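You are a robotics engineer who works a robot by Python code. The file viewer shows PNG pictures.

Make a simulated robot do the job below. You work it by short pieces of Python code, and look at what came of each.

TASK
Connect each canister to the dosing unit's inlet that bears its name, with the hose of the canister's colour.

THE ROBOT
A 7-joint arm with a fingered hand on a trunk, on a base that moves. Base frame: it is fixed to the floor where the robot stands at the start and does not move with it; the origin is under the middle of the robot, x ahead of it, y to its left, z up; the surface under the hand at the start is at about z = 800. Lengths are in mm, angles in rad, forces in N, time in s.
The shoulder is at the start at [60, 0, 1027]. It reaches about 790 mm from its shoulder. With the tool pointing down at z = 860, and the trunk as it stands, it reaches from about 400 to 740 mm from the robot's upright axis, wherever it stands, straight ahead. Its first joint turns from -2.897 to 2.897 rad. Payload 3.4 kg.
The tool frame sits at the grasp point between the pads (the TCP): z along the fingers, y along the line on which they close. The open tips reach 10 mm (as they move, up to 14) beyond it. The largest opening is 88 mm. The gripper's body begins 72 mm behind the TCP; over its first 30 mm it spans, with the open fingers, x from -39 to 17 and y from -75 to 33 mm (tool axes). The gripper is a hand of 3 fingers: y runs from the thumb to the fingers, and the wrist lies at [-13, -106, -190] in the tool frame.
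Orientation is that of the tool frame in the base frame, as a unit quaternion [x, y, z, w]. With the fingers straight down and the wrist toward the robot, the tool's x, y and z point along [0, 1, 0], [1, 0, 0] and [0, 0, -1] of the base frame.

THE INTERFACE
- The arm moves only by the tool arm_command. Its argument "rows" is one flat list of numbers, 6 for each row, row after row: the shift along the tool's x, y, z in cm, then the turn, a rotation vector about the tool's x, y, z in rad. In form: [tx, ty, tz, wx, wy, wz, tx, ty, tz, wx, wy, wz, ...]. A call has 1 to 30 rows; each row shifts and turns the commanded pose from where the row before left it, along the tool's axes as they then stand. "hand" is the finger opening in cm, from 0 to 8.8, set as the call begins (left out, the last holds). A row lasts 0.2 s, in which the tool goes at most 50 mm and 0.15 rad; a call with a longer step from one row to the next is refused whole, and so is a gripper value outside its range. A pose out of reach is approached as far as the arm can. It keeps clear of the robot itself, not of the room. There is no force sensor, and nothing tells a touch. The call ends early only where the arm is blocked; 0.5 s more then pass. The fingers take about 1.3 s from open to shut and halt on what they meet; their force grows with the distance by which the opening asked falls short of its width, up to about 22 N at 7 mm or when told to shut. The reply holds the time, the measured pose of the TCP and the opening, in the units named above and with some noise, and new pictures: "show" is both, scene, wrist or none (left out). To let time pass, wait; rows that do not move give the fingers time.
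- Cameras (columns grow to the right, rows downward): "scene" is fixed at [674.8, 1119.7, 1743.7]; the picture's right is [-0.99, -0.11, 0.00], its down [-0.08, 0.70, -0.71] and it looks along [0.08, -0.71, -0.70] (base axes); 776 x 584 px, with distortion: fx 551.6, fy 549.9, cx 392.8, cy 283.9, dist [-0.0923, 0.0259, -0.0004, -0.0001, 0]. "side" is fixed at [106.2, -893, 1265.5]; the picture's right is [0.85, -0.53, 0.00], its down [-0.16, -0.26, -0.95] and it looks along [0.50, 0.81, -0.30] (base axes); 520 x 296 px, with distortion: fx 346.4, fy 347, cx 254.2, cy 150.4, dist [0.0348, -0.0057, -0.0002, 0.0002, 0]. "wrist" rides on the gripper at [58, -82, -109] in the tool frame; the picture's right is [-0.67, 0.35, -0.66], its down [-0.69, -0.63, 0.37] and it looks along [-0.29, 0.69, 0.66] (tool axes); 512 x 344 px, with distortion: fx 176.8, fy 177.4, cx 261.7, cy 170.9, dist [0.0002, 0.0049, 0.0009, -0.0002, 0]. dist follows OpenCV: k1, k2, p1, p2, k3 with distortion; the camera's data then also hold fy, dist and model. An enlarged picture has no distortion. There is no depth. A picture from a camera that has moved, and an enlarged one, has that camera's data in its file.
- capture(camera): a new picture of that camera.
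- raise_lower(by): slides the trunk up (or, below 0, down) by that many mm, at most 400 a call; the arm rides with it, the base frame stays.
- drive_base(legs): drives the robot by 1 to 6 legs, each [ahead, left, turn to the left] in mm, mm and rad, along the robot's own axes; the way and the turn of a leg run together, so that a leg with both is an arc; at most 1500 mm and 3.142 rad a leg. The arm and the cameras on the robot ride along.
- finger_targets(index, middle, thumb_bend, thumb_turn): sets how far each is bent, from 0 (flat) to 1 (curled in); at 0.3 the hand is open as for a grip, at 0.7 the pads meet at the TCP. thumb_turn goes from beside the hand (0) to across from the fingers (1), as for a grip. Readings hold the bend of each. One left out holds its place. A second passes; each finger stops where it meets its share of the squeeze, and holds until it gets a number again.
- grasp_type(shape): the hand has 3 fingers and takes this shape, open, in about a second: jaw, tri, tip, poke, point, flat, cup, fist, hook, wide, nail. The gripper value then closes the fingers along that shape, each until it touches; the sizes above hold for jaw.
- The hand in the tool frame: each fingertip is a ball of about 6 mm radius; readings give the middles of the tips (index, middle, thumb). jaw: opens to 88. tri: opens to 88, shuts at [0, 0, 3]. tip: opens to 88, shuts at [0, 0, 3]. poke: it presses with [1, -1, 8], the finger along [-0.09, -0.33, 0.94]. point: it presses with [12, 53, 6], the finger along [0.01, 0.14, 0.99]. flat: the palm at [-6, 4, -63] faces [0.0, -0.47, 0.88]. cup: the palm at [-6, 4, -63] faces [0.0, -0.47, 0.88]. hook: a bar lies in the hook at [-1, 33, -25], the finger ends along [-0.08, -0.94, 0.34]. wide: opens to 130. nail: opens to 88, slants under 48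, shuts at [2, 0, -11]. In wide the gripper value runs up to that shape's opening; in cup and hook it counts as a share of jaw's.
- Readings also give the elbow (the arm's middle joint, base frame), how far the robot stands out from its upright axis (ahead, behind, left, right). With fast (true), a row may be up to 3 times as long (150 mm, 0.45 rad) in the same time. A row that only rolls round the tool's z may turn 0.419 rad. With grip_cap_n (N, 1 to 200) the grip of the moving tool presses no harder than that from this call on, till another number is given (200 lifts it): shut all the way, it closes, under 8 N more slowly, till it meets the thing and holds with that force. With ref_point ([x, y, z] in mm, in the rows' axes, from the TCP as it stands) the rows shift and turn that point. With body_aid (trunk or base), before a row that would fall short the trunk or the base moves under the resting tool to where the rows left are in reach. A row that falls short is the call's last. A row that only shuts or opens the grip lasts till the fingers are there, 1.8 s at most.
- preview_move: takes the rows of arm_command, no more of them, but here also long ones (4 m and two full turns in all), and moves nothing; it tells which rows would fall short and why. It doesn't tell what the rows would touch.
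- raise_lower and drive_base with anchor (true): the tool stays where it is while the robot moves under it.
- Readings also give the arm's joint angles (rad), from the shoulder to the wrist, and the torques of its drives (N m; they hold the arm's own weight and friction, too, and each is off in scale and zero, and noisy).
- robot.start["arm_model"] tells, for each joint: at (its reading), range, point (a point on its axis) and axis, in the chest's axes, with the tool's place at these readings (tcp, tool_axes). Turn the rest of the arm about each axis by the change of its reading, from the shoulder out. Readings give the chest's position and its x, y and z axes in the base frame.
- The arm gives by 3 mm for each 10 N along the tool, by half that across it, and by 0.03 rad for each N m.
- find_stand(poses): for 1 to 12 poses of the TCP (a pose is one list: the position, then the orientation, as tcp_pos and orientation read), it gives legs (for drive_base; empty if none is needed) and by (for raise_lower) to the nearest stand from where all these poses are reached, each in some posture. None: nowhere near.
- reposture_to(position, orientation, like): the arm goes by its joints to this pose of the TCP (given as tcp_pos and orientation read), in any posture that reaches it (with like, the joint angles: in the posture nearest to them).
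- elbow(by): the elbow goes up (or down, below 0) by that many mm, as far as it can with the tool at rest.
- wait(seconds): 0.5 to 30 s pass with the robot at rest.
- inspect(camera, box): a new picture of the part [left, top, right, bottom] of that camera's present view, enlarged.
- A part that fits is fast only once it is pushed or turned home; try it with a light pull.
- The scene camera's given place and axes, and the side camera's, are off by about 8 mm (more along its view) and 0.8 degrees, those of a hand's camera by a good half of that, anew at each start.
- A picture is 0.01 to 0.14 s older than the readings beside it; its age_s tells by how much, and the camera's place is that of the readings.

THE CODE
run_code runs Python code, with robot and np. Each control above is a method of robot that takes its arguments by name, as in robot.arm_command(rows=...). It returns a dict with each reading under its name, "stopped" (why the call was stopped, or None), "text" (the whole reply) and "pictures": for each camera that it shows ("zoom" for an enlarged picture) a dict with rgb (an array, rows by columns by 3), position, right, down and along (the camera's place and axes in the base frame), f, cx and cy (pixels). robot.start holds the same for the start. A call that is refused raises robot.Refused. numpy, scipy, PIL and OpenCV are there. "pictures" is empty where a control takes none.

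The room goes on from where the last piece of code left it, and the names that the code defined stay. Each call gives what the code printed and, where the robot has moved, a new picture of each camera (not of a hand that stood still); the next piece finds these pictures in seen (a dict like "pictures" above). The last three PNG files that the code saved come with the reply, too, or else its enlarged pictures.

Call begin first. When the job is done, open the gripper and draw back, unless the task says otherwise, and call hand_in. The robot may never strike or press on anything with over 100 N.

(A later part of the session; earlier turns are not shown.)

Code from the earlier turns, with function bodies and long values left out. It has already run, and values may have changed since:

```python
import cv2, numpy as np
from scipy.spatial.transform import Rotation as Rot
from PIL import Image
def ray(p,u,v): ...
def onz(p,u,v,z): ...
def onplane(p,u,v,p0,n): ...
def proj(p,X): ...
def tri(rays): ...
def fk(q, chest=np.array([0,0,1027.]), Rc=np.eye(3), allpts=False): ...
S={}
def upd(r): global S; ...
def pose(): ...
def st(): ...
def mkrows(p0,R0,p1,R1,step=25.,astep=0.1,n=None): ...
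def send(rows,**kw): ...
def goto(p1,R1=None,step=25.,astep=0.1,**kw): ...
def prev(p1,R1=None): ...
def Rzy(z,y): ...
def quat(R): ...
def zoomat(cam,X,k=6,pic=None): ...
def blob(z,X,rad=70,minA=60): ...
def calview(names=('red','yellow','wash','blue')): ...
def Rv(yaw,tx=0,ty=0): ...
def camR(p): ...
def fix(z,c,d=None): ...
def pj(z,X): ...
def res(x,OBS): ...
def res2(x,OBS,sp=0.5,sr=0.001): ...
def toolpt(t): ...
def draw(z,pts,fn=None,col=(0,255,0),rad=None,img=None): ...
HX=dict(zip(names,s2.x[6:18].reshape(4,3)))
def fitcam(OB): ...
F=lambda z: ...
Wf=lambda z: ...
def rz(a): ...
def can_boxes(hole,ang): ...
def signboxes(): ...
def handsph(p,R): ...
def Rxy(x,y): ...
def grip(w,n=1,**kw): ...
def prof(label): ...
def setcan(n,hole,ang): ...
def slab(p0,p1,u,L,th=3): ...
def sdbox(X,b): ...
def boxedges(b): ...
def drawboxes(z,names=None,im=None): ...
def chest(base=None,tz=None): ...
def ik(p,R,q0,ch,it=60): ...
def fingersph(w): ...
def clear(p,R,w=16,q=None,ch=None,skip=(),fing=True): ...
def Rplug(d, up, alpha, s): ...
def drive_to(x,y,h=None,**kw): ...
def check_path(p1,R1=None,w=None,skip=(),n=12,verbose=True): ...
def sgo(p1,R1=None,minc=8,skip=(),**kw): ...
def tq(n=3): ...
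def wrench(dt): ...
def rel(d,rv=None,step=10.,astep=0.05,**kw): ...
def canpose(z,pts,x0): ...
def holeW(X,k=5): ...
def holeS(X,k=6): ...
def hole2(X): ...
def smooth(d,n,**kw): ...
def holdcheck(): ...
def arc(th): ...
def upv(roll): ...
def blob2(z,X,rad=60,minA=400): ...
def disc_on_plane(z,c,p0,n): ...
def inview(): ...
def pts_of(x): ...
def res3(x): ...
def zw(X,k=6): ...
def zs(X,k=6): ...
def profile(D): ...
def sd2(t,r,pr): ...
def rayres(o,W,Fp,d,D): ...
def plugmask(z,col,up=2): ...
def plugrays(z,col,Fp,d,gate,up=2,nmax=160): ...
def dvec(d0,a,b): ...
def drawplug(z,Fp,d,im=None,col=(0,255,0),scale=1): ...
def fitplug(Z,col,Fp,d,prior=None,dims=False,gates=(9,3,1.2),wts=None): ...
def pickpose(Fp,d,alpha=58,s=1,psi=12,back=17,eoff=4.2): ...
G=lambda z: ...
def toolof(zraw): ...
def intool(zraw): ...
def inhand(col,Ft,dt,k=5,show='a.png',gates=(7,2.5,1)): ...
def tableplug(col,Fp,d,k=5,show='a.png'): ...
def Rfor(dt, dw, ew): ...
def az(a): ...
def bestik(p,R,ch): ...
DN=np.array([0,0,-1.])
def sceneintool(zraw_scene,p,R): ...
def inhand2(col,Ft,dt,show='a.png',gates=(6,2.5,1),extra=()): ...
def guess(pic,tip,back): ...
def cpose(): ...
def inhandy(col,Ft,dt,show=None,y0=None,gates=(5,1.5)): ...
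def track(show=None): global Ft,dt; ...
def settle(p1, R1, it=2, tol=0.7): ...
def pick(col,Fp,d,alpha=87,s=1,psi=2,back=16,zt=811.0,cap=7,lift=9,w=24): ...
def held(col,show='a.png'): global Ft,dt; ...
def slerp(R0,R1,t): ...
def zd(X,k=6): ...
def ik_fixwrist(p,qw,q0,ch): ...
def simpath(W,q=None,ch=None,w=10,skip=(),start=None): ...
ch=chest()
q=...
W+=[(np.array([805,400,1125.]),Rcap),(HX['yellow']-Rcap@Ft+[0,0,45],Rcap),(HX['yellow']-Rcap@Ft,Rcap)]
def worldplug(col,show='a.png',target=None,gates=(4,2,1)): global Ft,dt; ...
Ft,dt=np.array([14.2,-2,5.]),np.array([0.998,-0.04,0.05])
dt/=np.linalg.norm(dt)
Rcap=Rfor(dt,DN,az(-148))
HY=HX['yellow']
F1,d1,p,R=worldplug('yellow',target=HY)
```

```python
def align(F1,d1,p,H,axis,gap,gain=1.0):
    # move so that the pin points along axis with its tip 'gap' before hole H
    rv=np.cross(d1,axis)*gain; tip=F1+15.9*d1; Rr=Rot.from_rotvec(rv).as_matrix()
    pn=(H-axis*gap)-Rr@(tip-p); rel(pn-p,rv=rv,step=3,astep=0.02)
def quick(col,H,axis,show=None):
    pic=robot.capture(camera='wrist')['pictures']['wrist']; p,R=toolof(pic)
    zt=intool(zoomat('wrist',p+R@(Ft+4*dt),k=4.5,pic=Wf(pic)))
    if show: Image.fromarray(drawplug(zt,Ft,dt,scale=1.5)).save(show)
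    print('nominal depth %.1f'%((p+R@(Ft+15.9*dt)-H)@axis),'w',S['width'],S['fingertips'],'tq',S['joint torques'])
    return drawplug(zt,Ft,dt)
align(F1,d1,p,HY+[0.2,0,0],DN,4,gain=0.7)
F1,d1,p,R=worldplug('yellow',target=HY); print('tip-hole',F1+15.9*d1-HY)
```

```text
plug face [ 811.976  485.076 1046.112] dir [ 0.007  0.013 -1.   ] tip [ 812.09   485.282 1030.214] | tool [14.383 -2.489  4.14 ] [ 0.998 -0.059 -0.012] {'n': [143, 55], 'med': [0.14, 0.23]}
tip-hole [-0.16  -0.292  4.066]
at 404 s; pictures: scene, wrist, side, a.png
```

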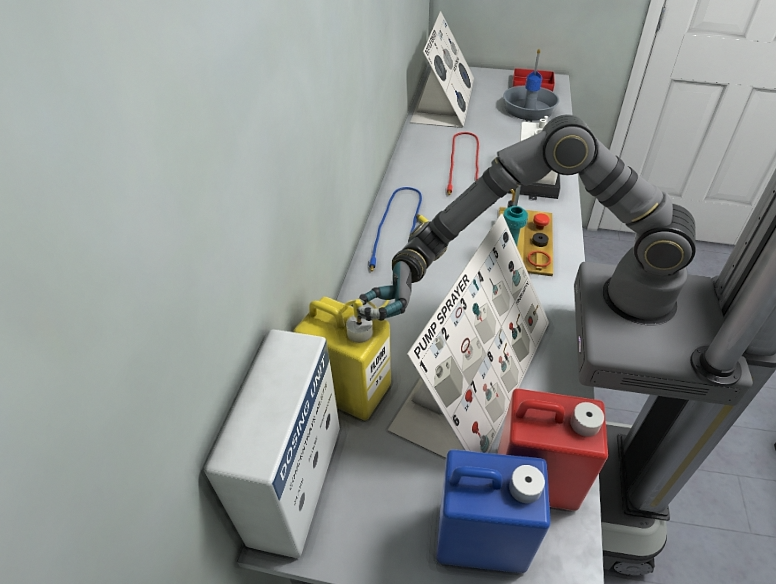

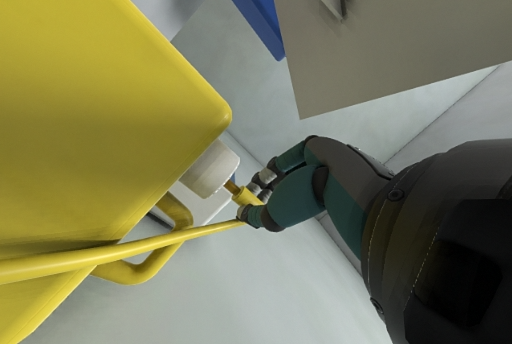

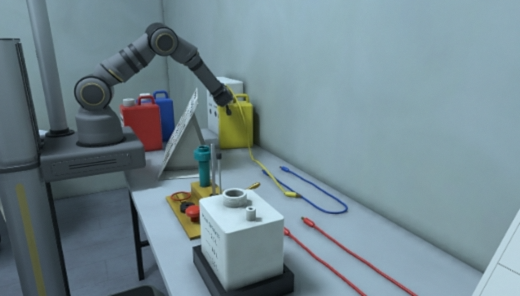

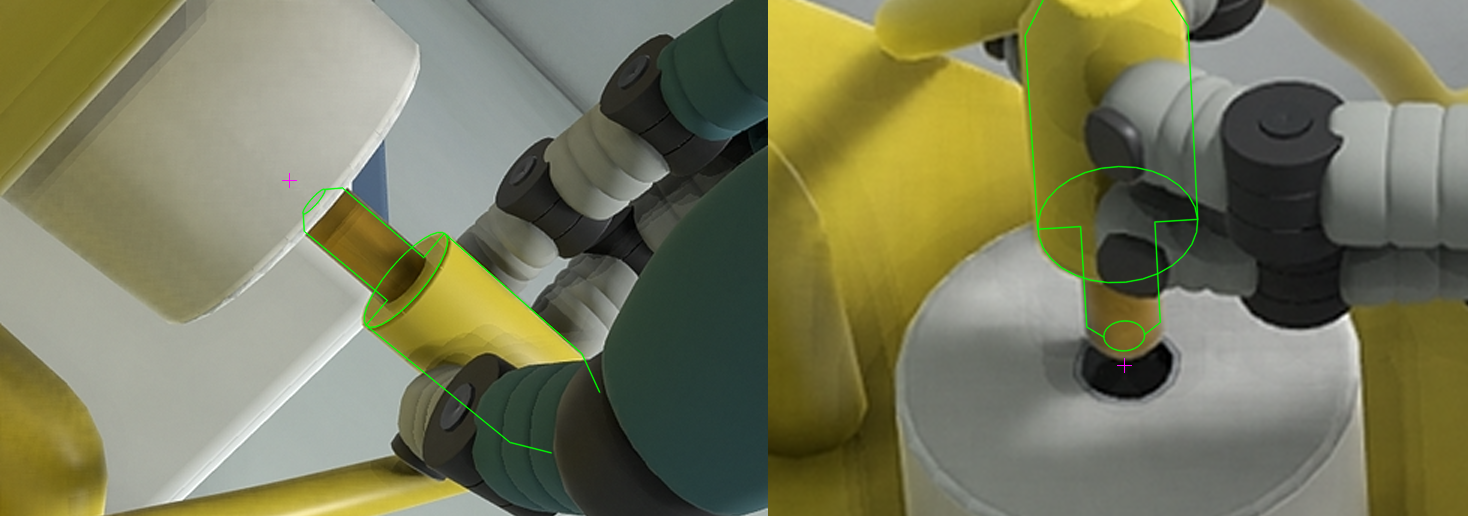

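```python
def scrop(X,w=260,h=170,s=2):
    z=zs(X); u,v=np.int32(proj(z,X)[0]); u=np.clip(u,w//2,776-w//2); v=np.clip(v,h//2,584-h//2)
    return cv2.resize(z['rgb'][v-h//2:v+h//2,u-w//2:u+w//2],(512,344),interpolation=cv2.INTER_CUBIC)
ims=[];ims2=[]
quick('yellow',HY,DN)
for dz in (5,3,3):
    rel([0,0,-dz],step=1.2); ims.append(quick('yellow',HY,DN)); ims2.append(scrop(HY+[0,0,12]))
Image.fromarray(np.vstack([np.hstack(ims),np.hstack(ims2)])).save('a.png')
```

```text
nominal depth -4.1 w 10.0 [[5.0, 8.9, 4.2], [-8.9, 9.6, 3.2], [0.6, -13.9, 2.3]] tq [-0.4, -7.51, 2.2, -5.51, 0.33, -0.78, -0.04]
nominal depth 1.7 w 9.9 [[5.0, 8.9, 4.2], [-8.9, 9.6, 3.2], [0.6, -13.9, 2.3]] tq [0.57, -7.43, 1.65, -5.18, 0.31, -0.54, 0.05]
nominal depth 4.3 w 9.9 [[5.0, 8.9, 4.2], [-10.0, 10.1, 2.6], [0.6, -13.9, 2.3]] tq [-0.32, -7.0, 1.75, -4.91, 0.27, -0.32, 0.01]
nominal depth 6.3 w 9.9 [[5.0, 8.9, 4.2], [-10.0, 10.1, 2.6], [-0.2, -13.8, 1.4]] tq [0.43, -6.06, 0.6, -3.8, 0.06, 0.24, 0.08]
at 407 s; pictures: scene, wrist, side, a.png
```

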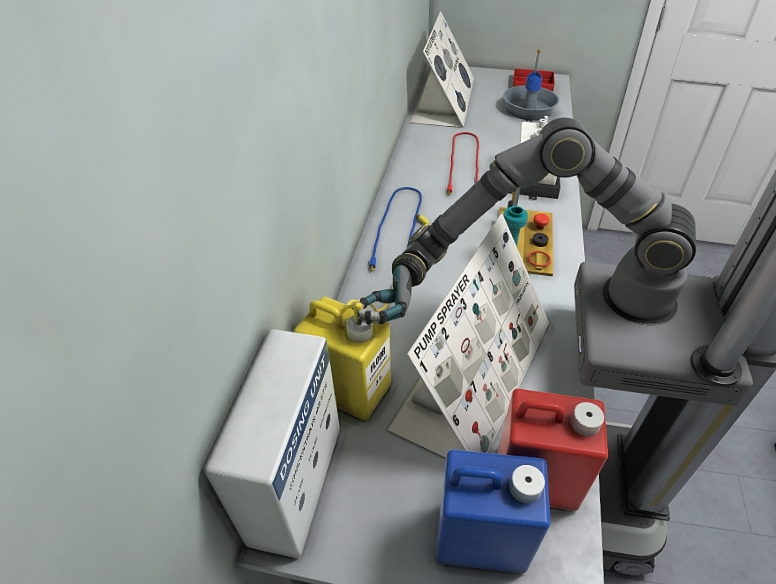

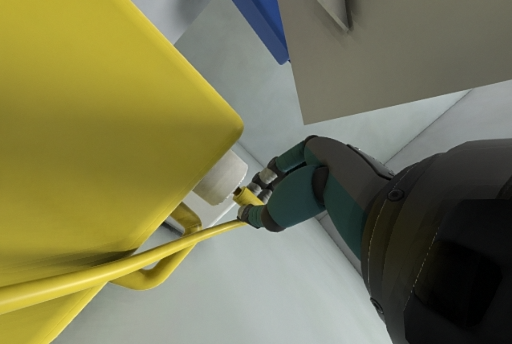

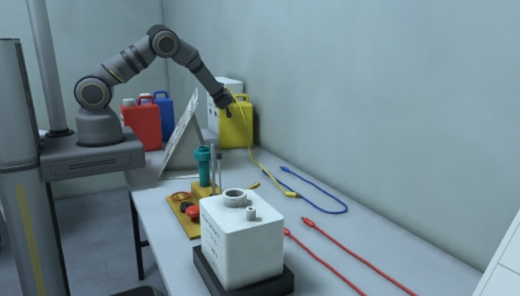

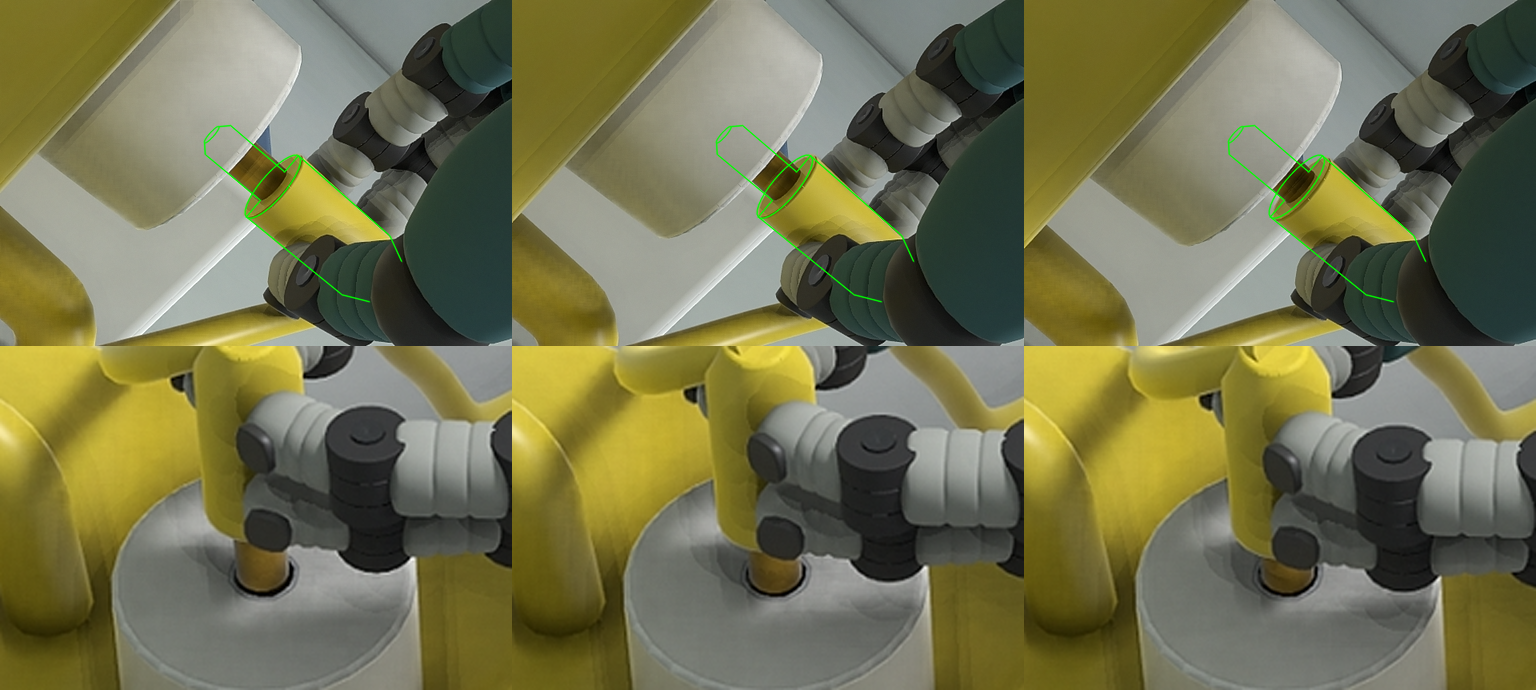

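```python
grip(0,n=2,grip_cap_n=10)
ims=[];ims2=[]
for dz in (4,4,3):
    rel([0,0,-dz],step=1.2); ims.append(quick('yellow',HY,DN)); ims2.append(scrop(HY+[0,0,12]))
Image.fromarray(np.vstack([np.hstack(ims),np.hstack(ims2)])).save('a.png')
```

```text
nominal depth 10.9 w 7.9 [[3.5, 8.8, 3.9], [-8.4, 10.1, 2.8], [-0.7, -14.0, 2.8]] tq [0.12, -6.26, 0.35, -3.87, 0.09, 0.37, 0.12]
nominal depth 12.2 w 7.9 [[3.5, 8.8, 3.9], [-8.4, 10.1, 2.8], [-1.9, -13.0, 3.6]] tq [0.45, -5.38, -0.43, -3.06, -0.05, 0.92, 0.18]
nominal depth 14.0 w 7.7 [[3.5, 8.8, 3.9], [-9.0, 10.8, 4.3], [-3.5, -12.3, 3.3]] tq [0.57, -4.63, -1.29, -2.08, -0.13, 1.69, 0.26]
at 411 s; pictures: scene, wrist, side, a.png
```

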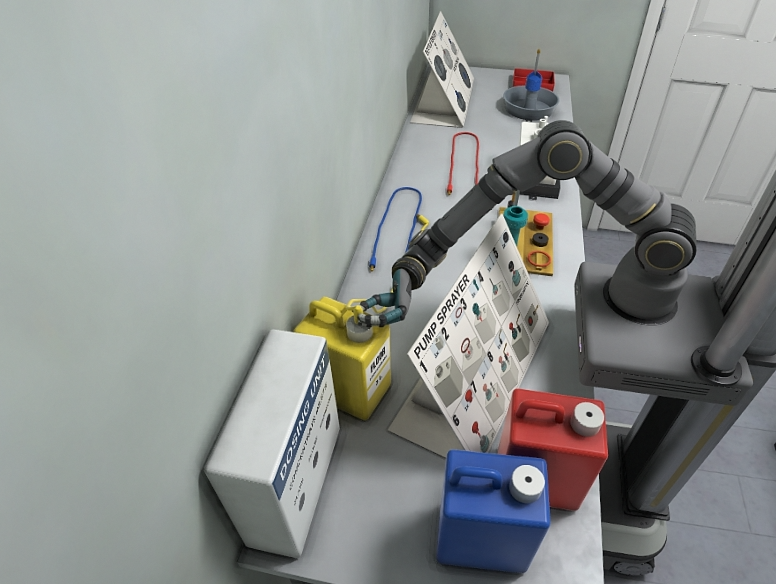

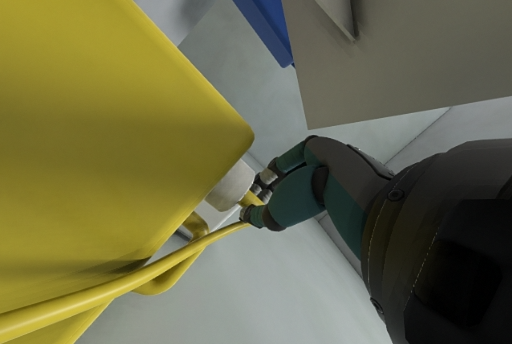

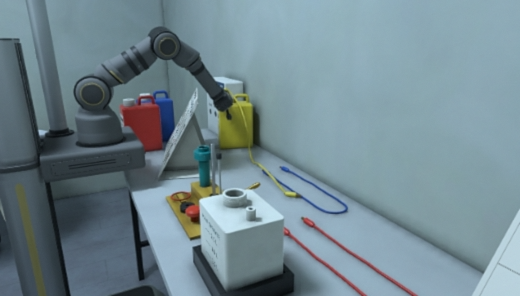

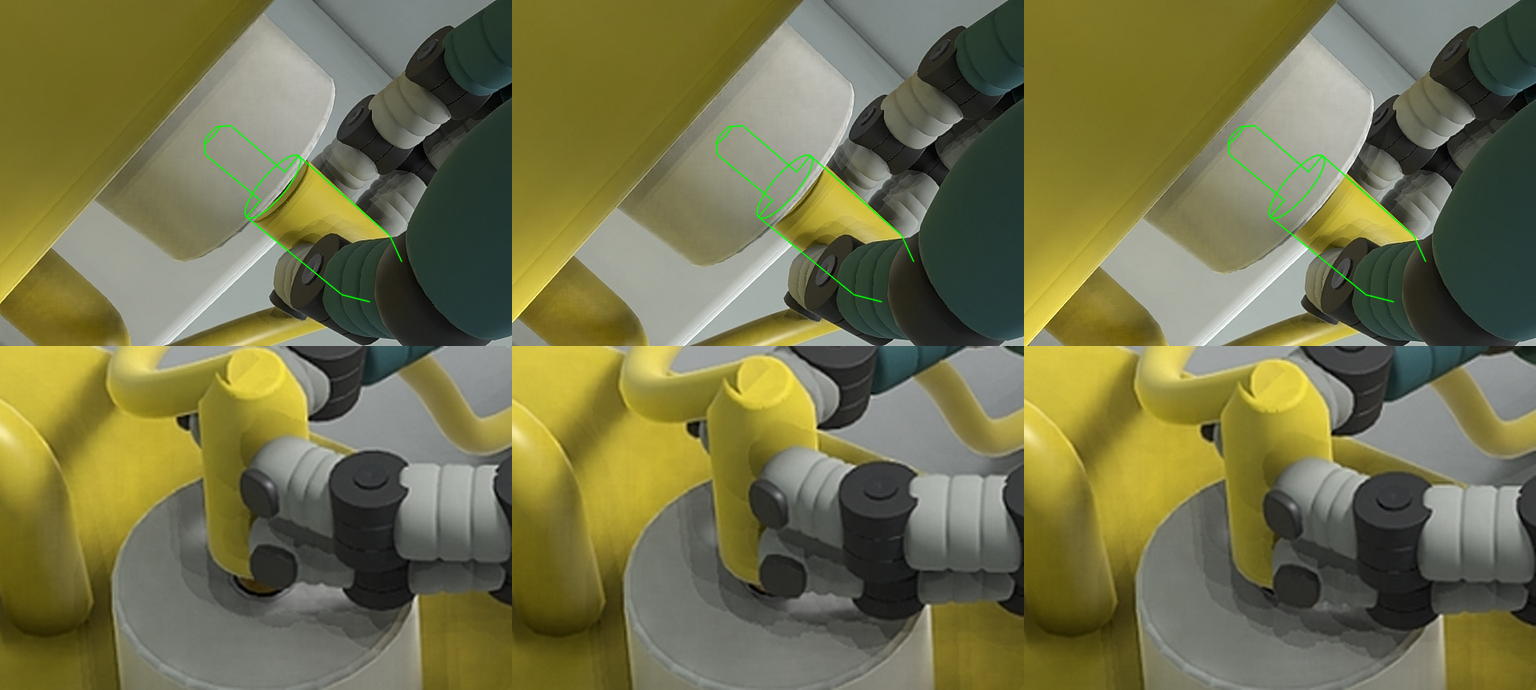

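```python
def seatview(H,axis,w=260,h=190,s=3,side=False):
    X=H-14*axis; z=zs(X); im=drawplug(z,H,axis,scale=s); u,v=np.int32(proj(z,X)[0]*s)
    u=np.clip(u,w*s//2,776*s-w*s//2); v=np.clip(v,h*s//2,584*s-h*s//2)
    return im[v-h*s//2:v+h*s//2,u-w*s//2:u+w*s//2]
a=seatview(HY,DN)
grip(0,n=3,grip_cap_n=17); quick('yellow',HY,DN)
rel([0,0,-2],step=1); quick('yellow',HY,DN)
rel([0,0,-2],step=1); quick('yellow',HY,DN)
b=seatview(HY,DN); Image.fromarray(np.hstack([a,b])).save('a.png')
Image.fromarray(drawplug(zd(HY),HY,DN,scale=2)).save('b.png')
```

```text
nominal depth 15.0 w 5.5 [[12.0, 7.3, 3.7], [-9.6, 10.0, 3.7], [-3.5, -12.3, 3.3]] tq [3.49, -4.37, -3.47, -1.73, -0.12, 2.44, 0.15]
nominal depth 14.5 w 5.0 [[12.0, 7.3, 3.7], [-9.6, 10.0, 3.7], [-3.5, -12.3, 3.3]] tq [3.84, -2.93, -5.74, -1.03, -0.38, 3.5, 0.22]
nominal depth 13.8 w 4.9 [[11.0, 6.6, 3.8], [-9.6, 10.0, 3.7], [-3.5, -12.3, 3.3]] tq [3.85, -1.42, -6.97, 1.26, -0.83, 4.3, 0.25]
at 413 s; pictures: scene, wrist, side, a.png, b.png
```

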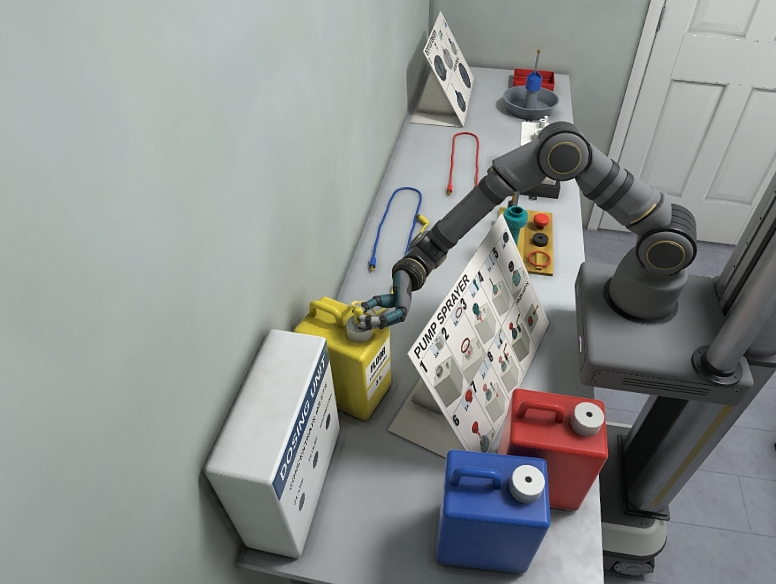

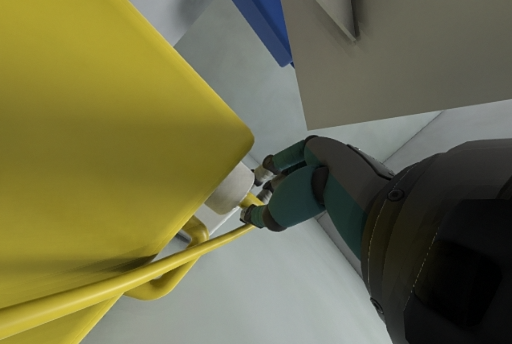

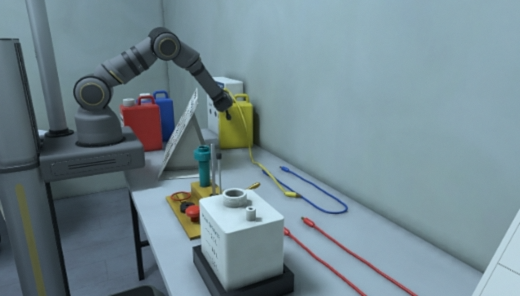

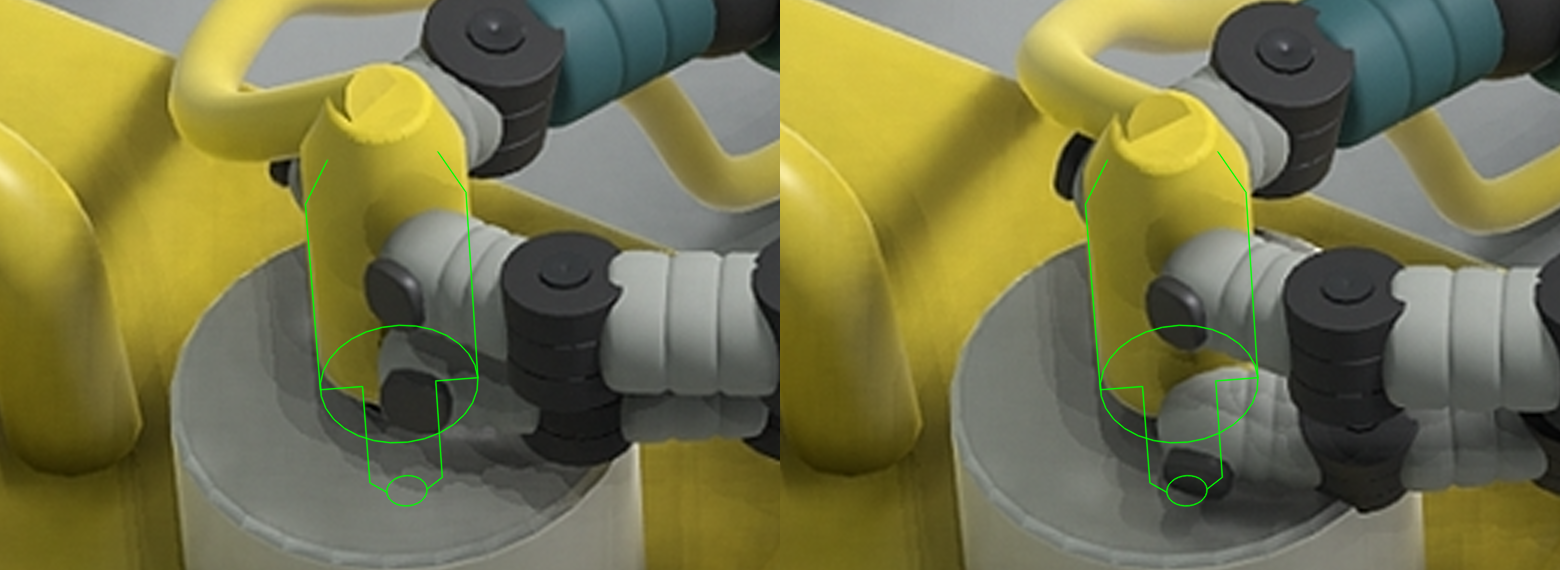

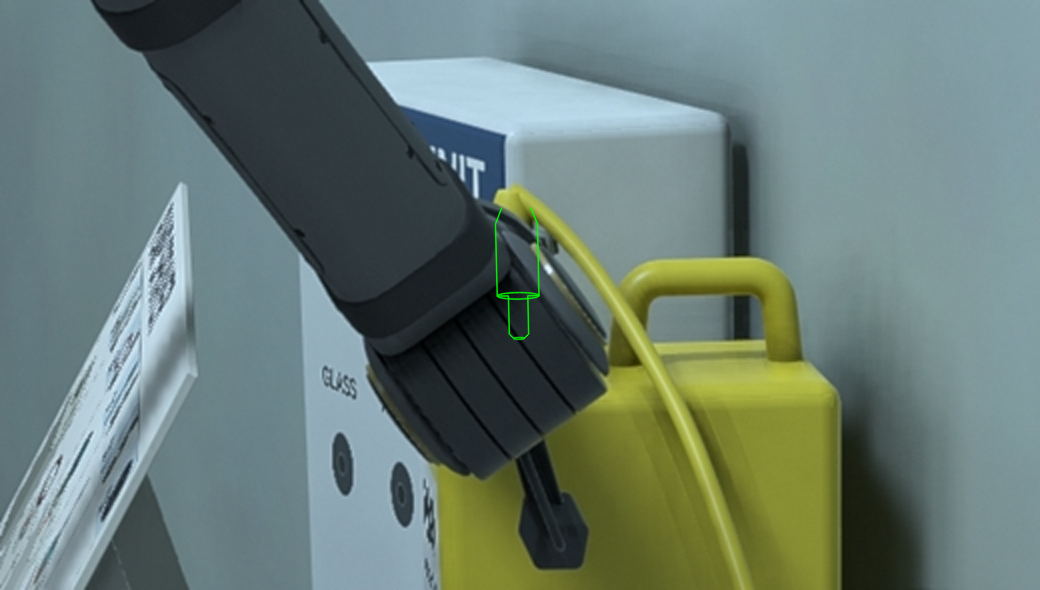

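```python
rel([0,0,6],step=2); print(S['joint torques'])
grip(28); print(S['joint torques'],S['fingertips'])
p,R=pose(); rel(-R[:,2]*22+[0,0,5],step=6); sgo(pose()[0]+[0,0,48],skip=('yellow_cap',),step=12); st()
a=seatview(HY,DN); z=zw(HY+[0,0,10],k=5); b=drawplug(z,HY,DN,scale=1.66)
Image.fromarray(np.hstack([a[:570],b[:570]])).save('a.png')
Image.fromarray(drawplug(zd(HY),HY,DN,scale=2)).save('b.png')
```

```text
[4.24, -5.51, -3.59, -2.66, 0.03, 2.05, 0.08]
[-0.11, -7.91, 2.38, -5.06, 0.33, -0.75, 0.02] [[5.3, 20.4, 2.6], [-8.6, 20.3, 3.1], [-0.5, -20.9, 2.8]]
path clearance (10, 'sign', 'fore0.8', np.float64(0.08)) ik 0.0001 [ 0.22  0.69  0.33  1.73 -1.42 -1.26 -0.85]
t 417.4 p [ 790.   471.4 1095.6] x [-0.016  0.075 -0.997] y [-0.53   0.845  0.072] z [0.848 0.53  0.027] w 27.9 
  q [0.223, 0.679, 0.33, 1.737, -1.426, -1.258, -0.843] base [200.9, 302.2, -0.088] trunk [-585.0, 5.0] elbow [445.5, 249.5, 1297.2]
at 418 s; pictures: scene, wrist, side, a.png, b.png
```

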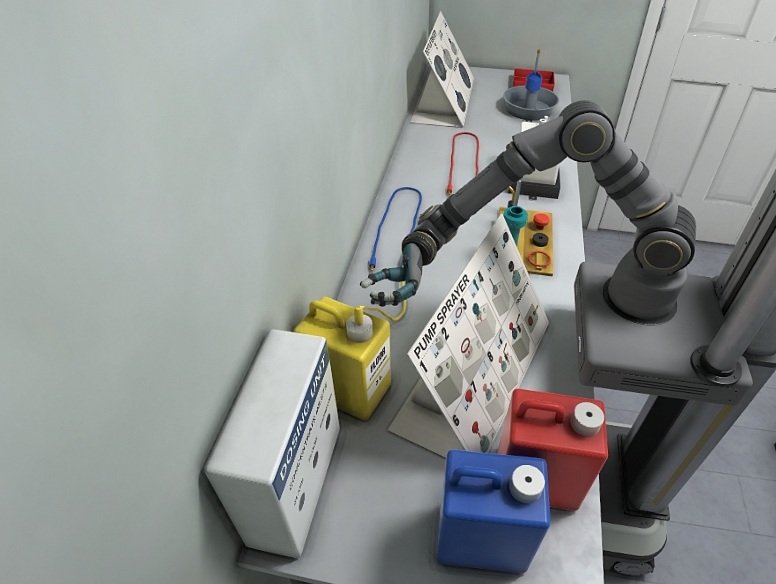

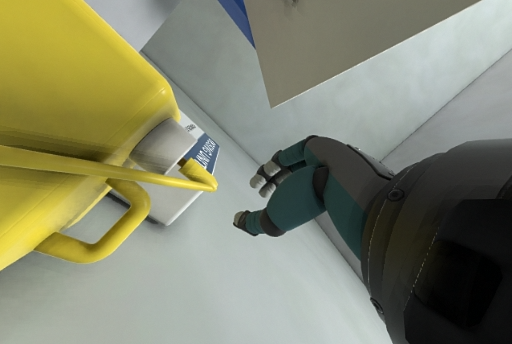

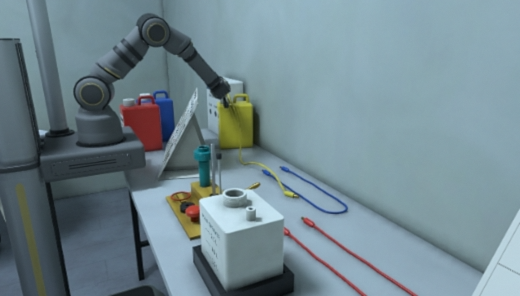

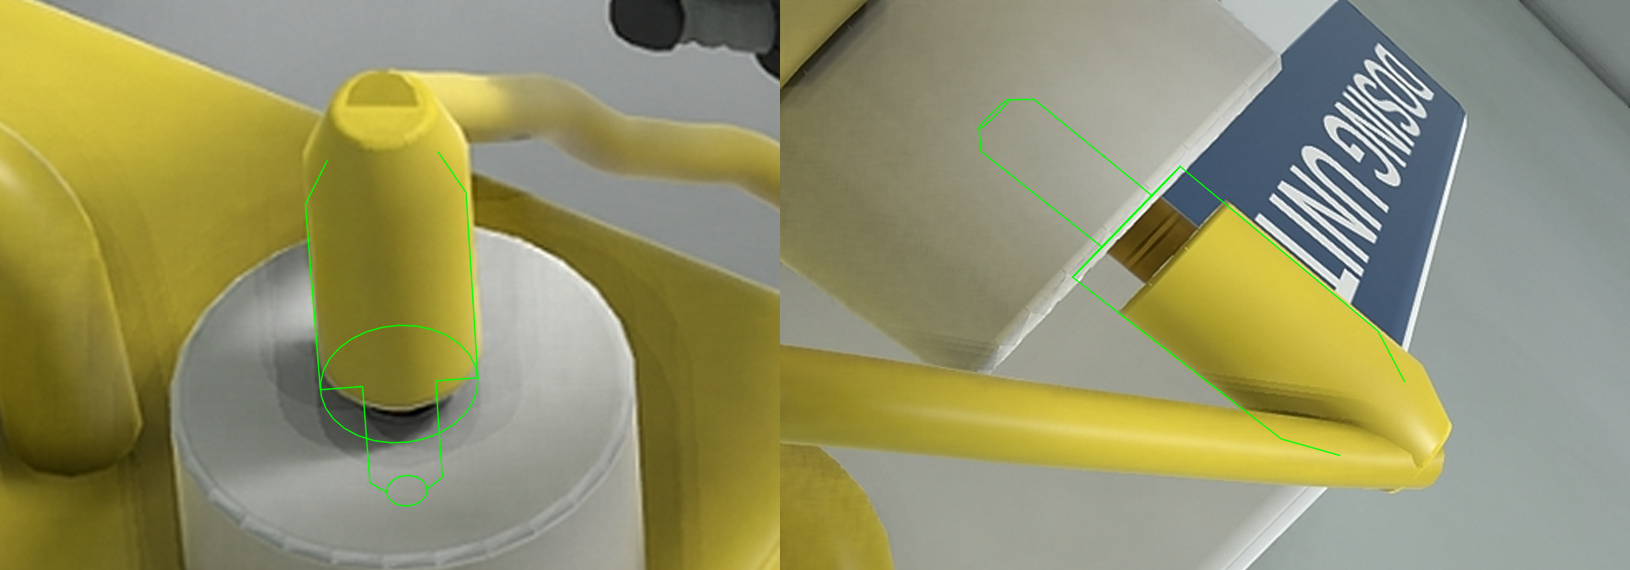

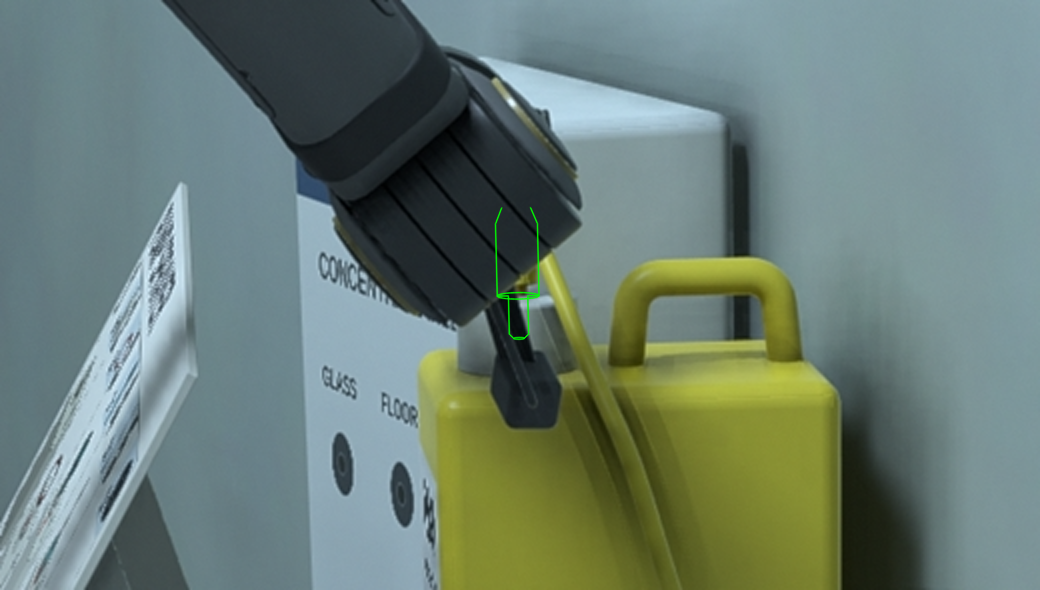

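```python
p,R=pose(); sgo([795,420,1150],step=20)
for i in (2,1,0):
    sgo(W[i][0]+[0,30,[5,15,28][i]],W[i][1],step=25,astep=0.12,minc=15); print(S['joint angles'])
sgo([795,400,1150],Rv(15),step=25,astep=0.12)
upd(robot.grasp_type(shape='poke')); print(S['fingertips'],S['width']); st()
fd=np.array([-0.09,-0.33,0.94]); fd/=np.linalg.norm(fd)
def Rpoke(axis,yhint):
    a=fd;b=np.array([0,1,0.]);b=b-a*(a@b);b/=np.linalg.norm(b);A=np.stack([a,b,np.cross(a,b)],1)
    a=np.array(axis,float);b=np.array(yhint,float);b=b-a*(a@b);b/=np.linalg.norm(b)
    return np.stack([a,b,np.cross(a,b)],1)@A.T
Rk=Rpoke(DN,az(15)); print(Rk.T)
tipk=np.array(S['fingertips'][0]); pk=HY+[0,0,38+6+20]-Rk@tipk
simpath([(pk,Rk),(pk-[0,0,26],Rk)],w=20,skip=('yellow_cap',))
```

```text
path clearance (41, 'sign', 'fore0.9', np.float64(0.08)) ik 0.0002 [ 0.3   0.58  0.29  1.68 -1.5  -1.34 -0.66]
path clearance (36, 'sign', 'h7', np.float64(0.83)) ik 0.0 [ 0.26  0.17  0.4   2.08 -0.51 -0.73 -0.66]
[0.253, 0.171, 0.386, 2.089, -0.515, -0.735, -0.658]
path clearance (38, 'sign', 'h7', np.float64(0.08)) ik 0.001 [ 0.19  0.09  0.39  2.06  0.21 -0.43 -0.67]
[0.182, 0.082, 0.386, 2.056, 0.199, -0.429, -0.658]
path clearance (78, 'sign', 'h7', np.float64(0.08)) ik 0.001 [ 0.38  0.11  0.56  1.85  2.66 -0.16 -2.98]
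[-0.88, 0.127, -0.785, 1.84, 0.442, 0.164, -0.665]
path clearance (89, 'wall', 'f7', np.float64(0.92)) ik 0.001 [-0.78  0.46 -0.77  1.33  0.56  0.87 -0.41]
[[0.9, 2.6, 4.1], [-8.0, -3.2, -36.8], [11.1, 0.2, -30.5]] 0.1
t 428.5 p [ 795.3  401.4 1149.1] x [-0.261  0.965 -0.005] y [0.965 0.261 0.004] z [ 0.005 -0.004 -1.   ] w 0.1 
  q [-0.773, 0.449, -0.759, 1.328, 0.543, 0.871, -0.407] base [200.9, 302.3, -0.088] trunk [-585.0, 5.0] elbow [383.2, 365.3, 1335.5]
[[-0.288  0.953  0.09 ]
 [ 0.912  0.244  0.33 ]
 [ 0.293  0.177 -0.94 ]]
[ 809.  483. 1093.] [-0.67  0.37 -0.36  1.69  1.    0.19 -0.83] elbow [ 373.  355. 1344.] (53, 'yellow_handle', 'f1') 0.001
[ 809.  483. 1067.] [-0.48  0.39 -0.13  1.73  1.18  0.11 -1.08] elbow [ 385.  343. 1341.] (29, 'yellow_handle', 'f1') 0.001
at 429 s; pictures: scene, wrist, side
```

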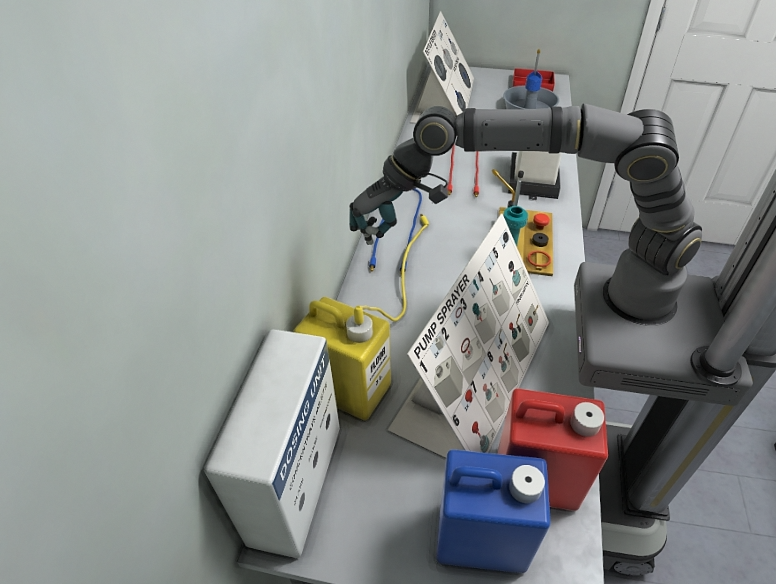

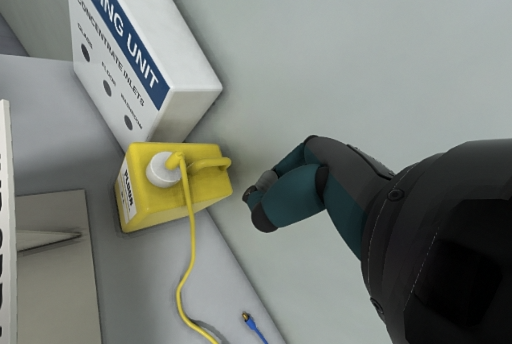

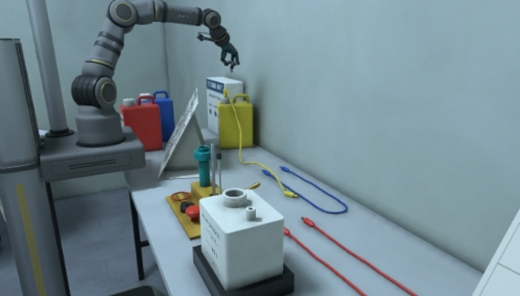

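```python
tipk=np.array([0.9,1.5,4.0])
pk=HY+[0,0,38+6+8]-Rk@tipk
sgo(pk+[0,0,35],Rk,step=20); sgo(pk,Rk,step=10,skip=('yellow_cap',)); settle(pk,Rk); st()
a=seatview(HY+[0,0,5],DN,h=250); z=zw(HY+[0,0,35],k=4); b=drawplug(z,HY+[0,0,5],DN,scale=2.2)
p,R=cpose(); print(p+R@np.array(S['fingertips'][0])-HY)
Image.fromarray(np.hstack([a[:750],b[:750,:1000]])).save('a.png')
Image.fromarray(drawplug(zd(HY),HY,DN,scale=2)).save('b.png')
```

```text
path clearance (74, 'yellow_handle', 'f1', np.float64(1.0)) ik 0.001 [-0.77  0.36 -0.49  1.65  0.87  0.26 -0.68]
path clearance (42, 'yellow_handle', 'f1', np.float64(1.0)) ik 0.0007 [-0.63  0.38 -0.32  1.7   1.11  0.17 -0.95]
t 432.6 p [ 809.9  484.9 1082.1] x [-0.292  0.952  0.089] y [0.909 0.248 0.335] z [ 0.297  0.179 -0.938] w 0.1 
  q [-0.595, 0.377, -0.278, 1.709, 1.121, 0.162, -0.979] base [200.9, 302.2, -0.088] trunk [-585.0, 5.0] elbow [377.4, 350.9, 1340.0]
[-3.658  0.058 52.57 ]
at 433 s; pictures: scene, wrist, side, a.png, b.png
```

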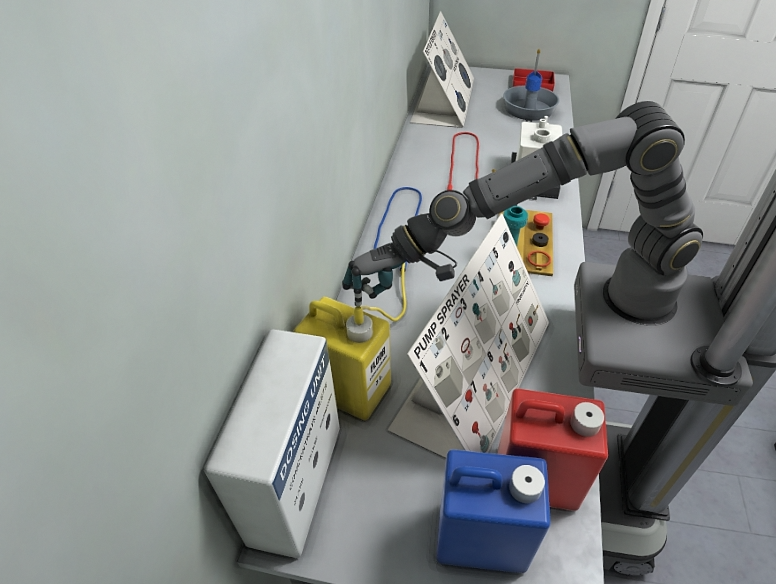

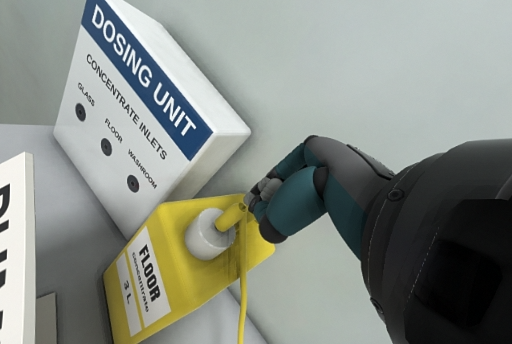

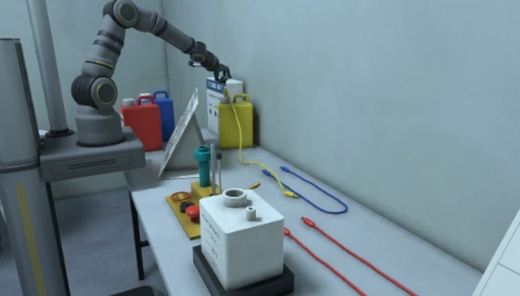

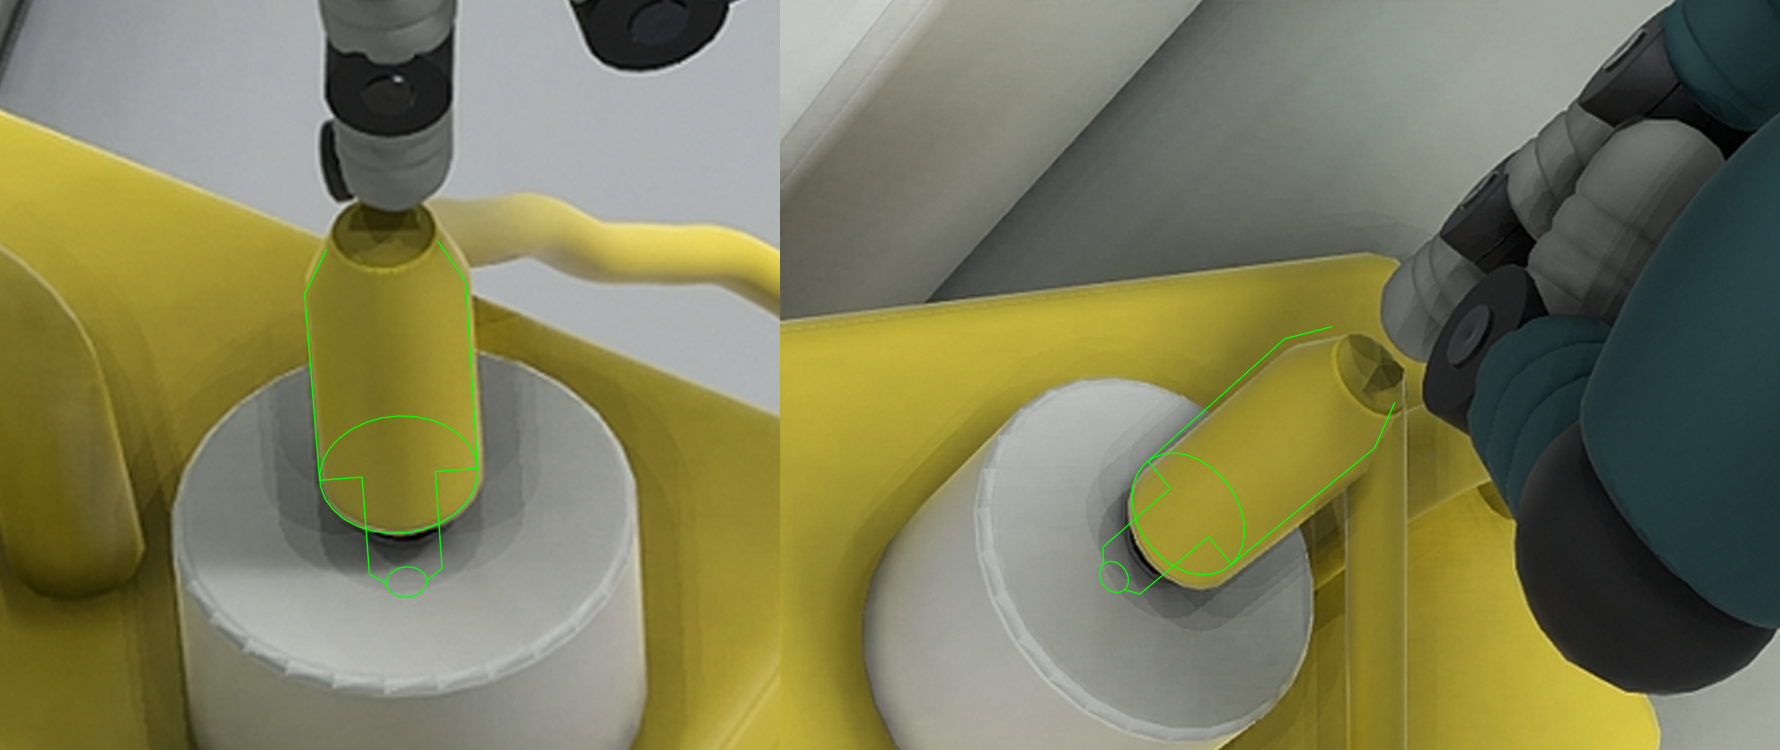

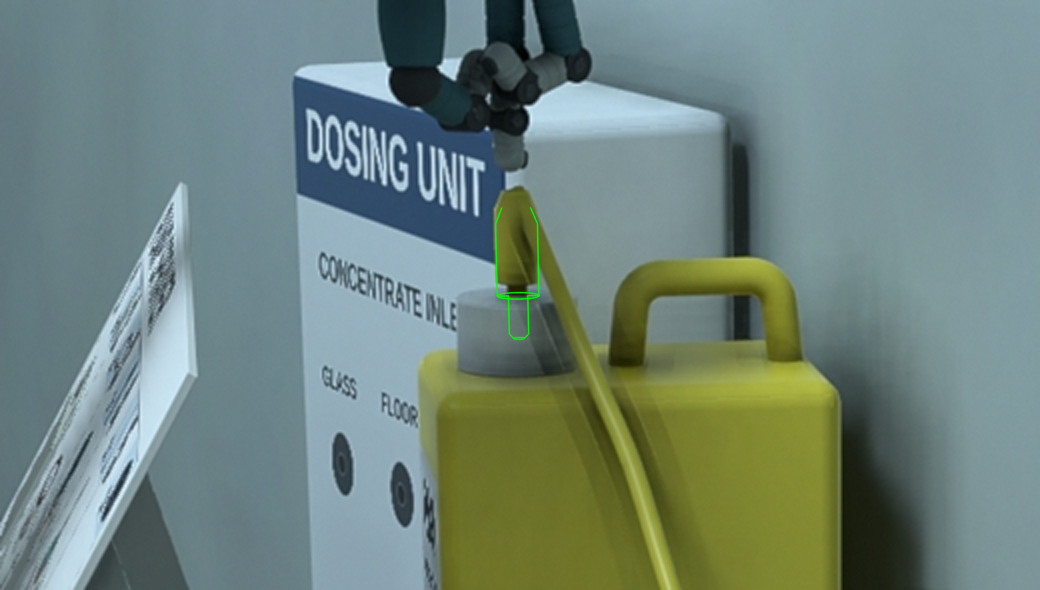

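```python
def dcrop(X,H,axis,w=90,h=110,s=4):
    z=zd(X); im=drawplug(z,H,axis,scale=s); u,v=np.int32(proj(z,X)[0]*s)
    return im[v-h*s//2:v+h*s//2,u-w*s//2:u+w*s//2]
rel([1.6,0,-6],step=2); t0=np.array(S['joint torques']); z0=cpose()[0][2]; cmd=0; ims=[]
for k in range(5):
    rel([0,0,-2.5],step=1); cmd+=2.5; print(cmd,'moved %.1f'%(z0-cpose()[0][2]),np.array(S['joint torques'])-t0,wrench(np.array(S['joint torques'])-t0),S['fingertips'][0])
    ims.append(dcrop(HY+[0,0,25],HY,DN,w=70))
Image.fromarray(np.hstack(ims)).save('a.png'); Image.fromarray(seatview(HY,DN,h=250)).save('b.png')
```

```text
2.5 moved 2.9 [ 0.76  1.22  0.44  1.76 -0.02  0.03 -0.12] [-2.616 -1.329 -2.026] [2.0, 0.0, 3.0]
5.0 moved 4.3 [ 0.73  2.26  0.42  3.84 -0.11  0.21 -0.18] [-7.371 -3.025 -3.521] [1.9, 1.5, 3.5]
7.5 moved 4.5 [ 0.83  3.05  0.28  5.08 -0.18  0.3  -0.21] [-9.716 -4.068 -4.709] [1.9, 1.5, 3.5]
10.0 moved 5.1 [ 0.22  4.94  0.76  6.88 -0.25  0.74 -0.27] [-11.6    -3.67   -7.814] [0.8, 3.4, 2.4]
12.5 moved 9.4 [ 1.09  3.94  0.16  7.04 -0.26  0.32 -0.3 ] [-14.778  -6.105  -5.745] [1.4, -1.6, 2.6]
at 440 s; pictures: scene, wrist, side, a.png, b.png
```

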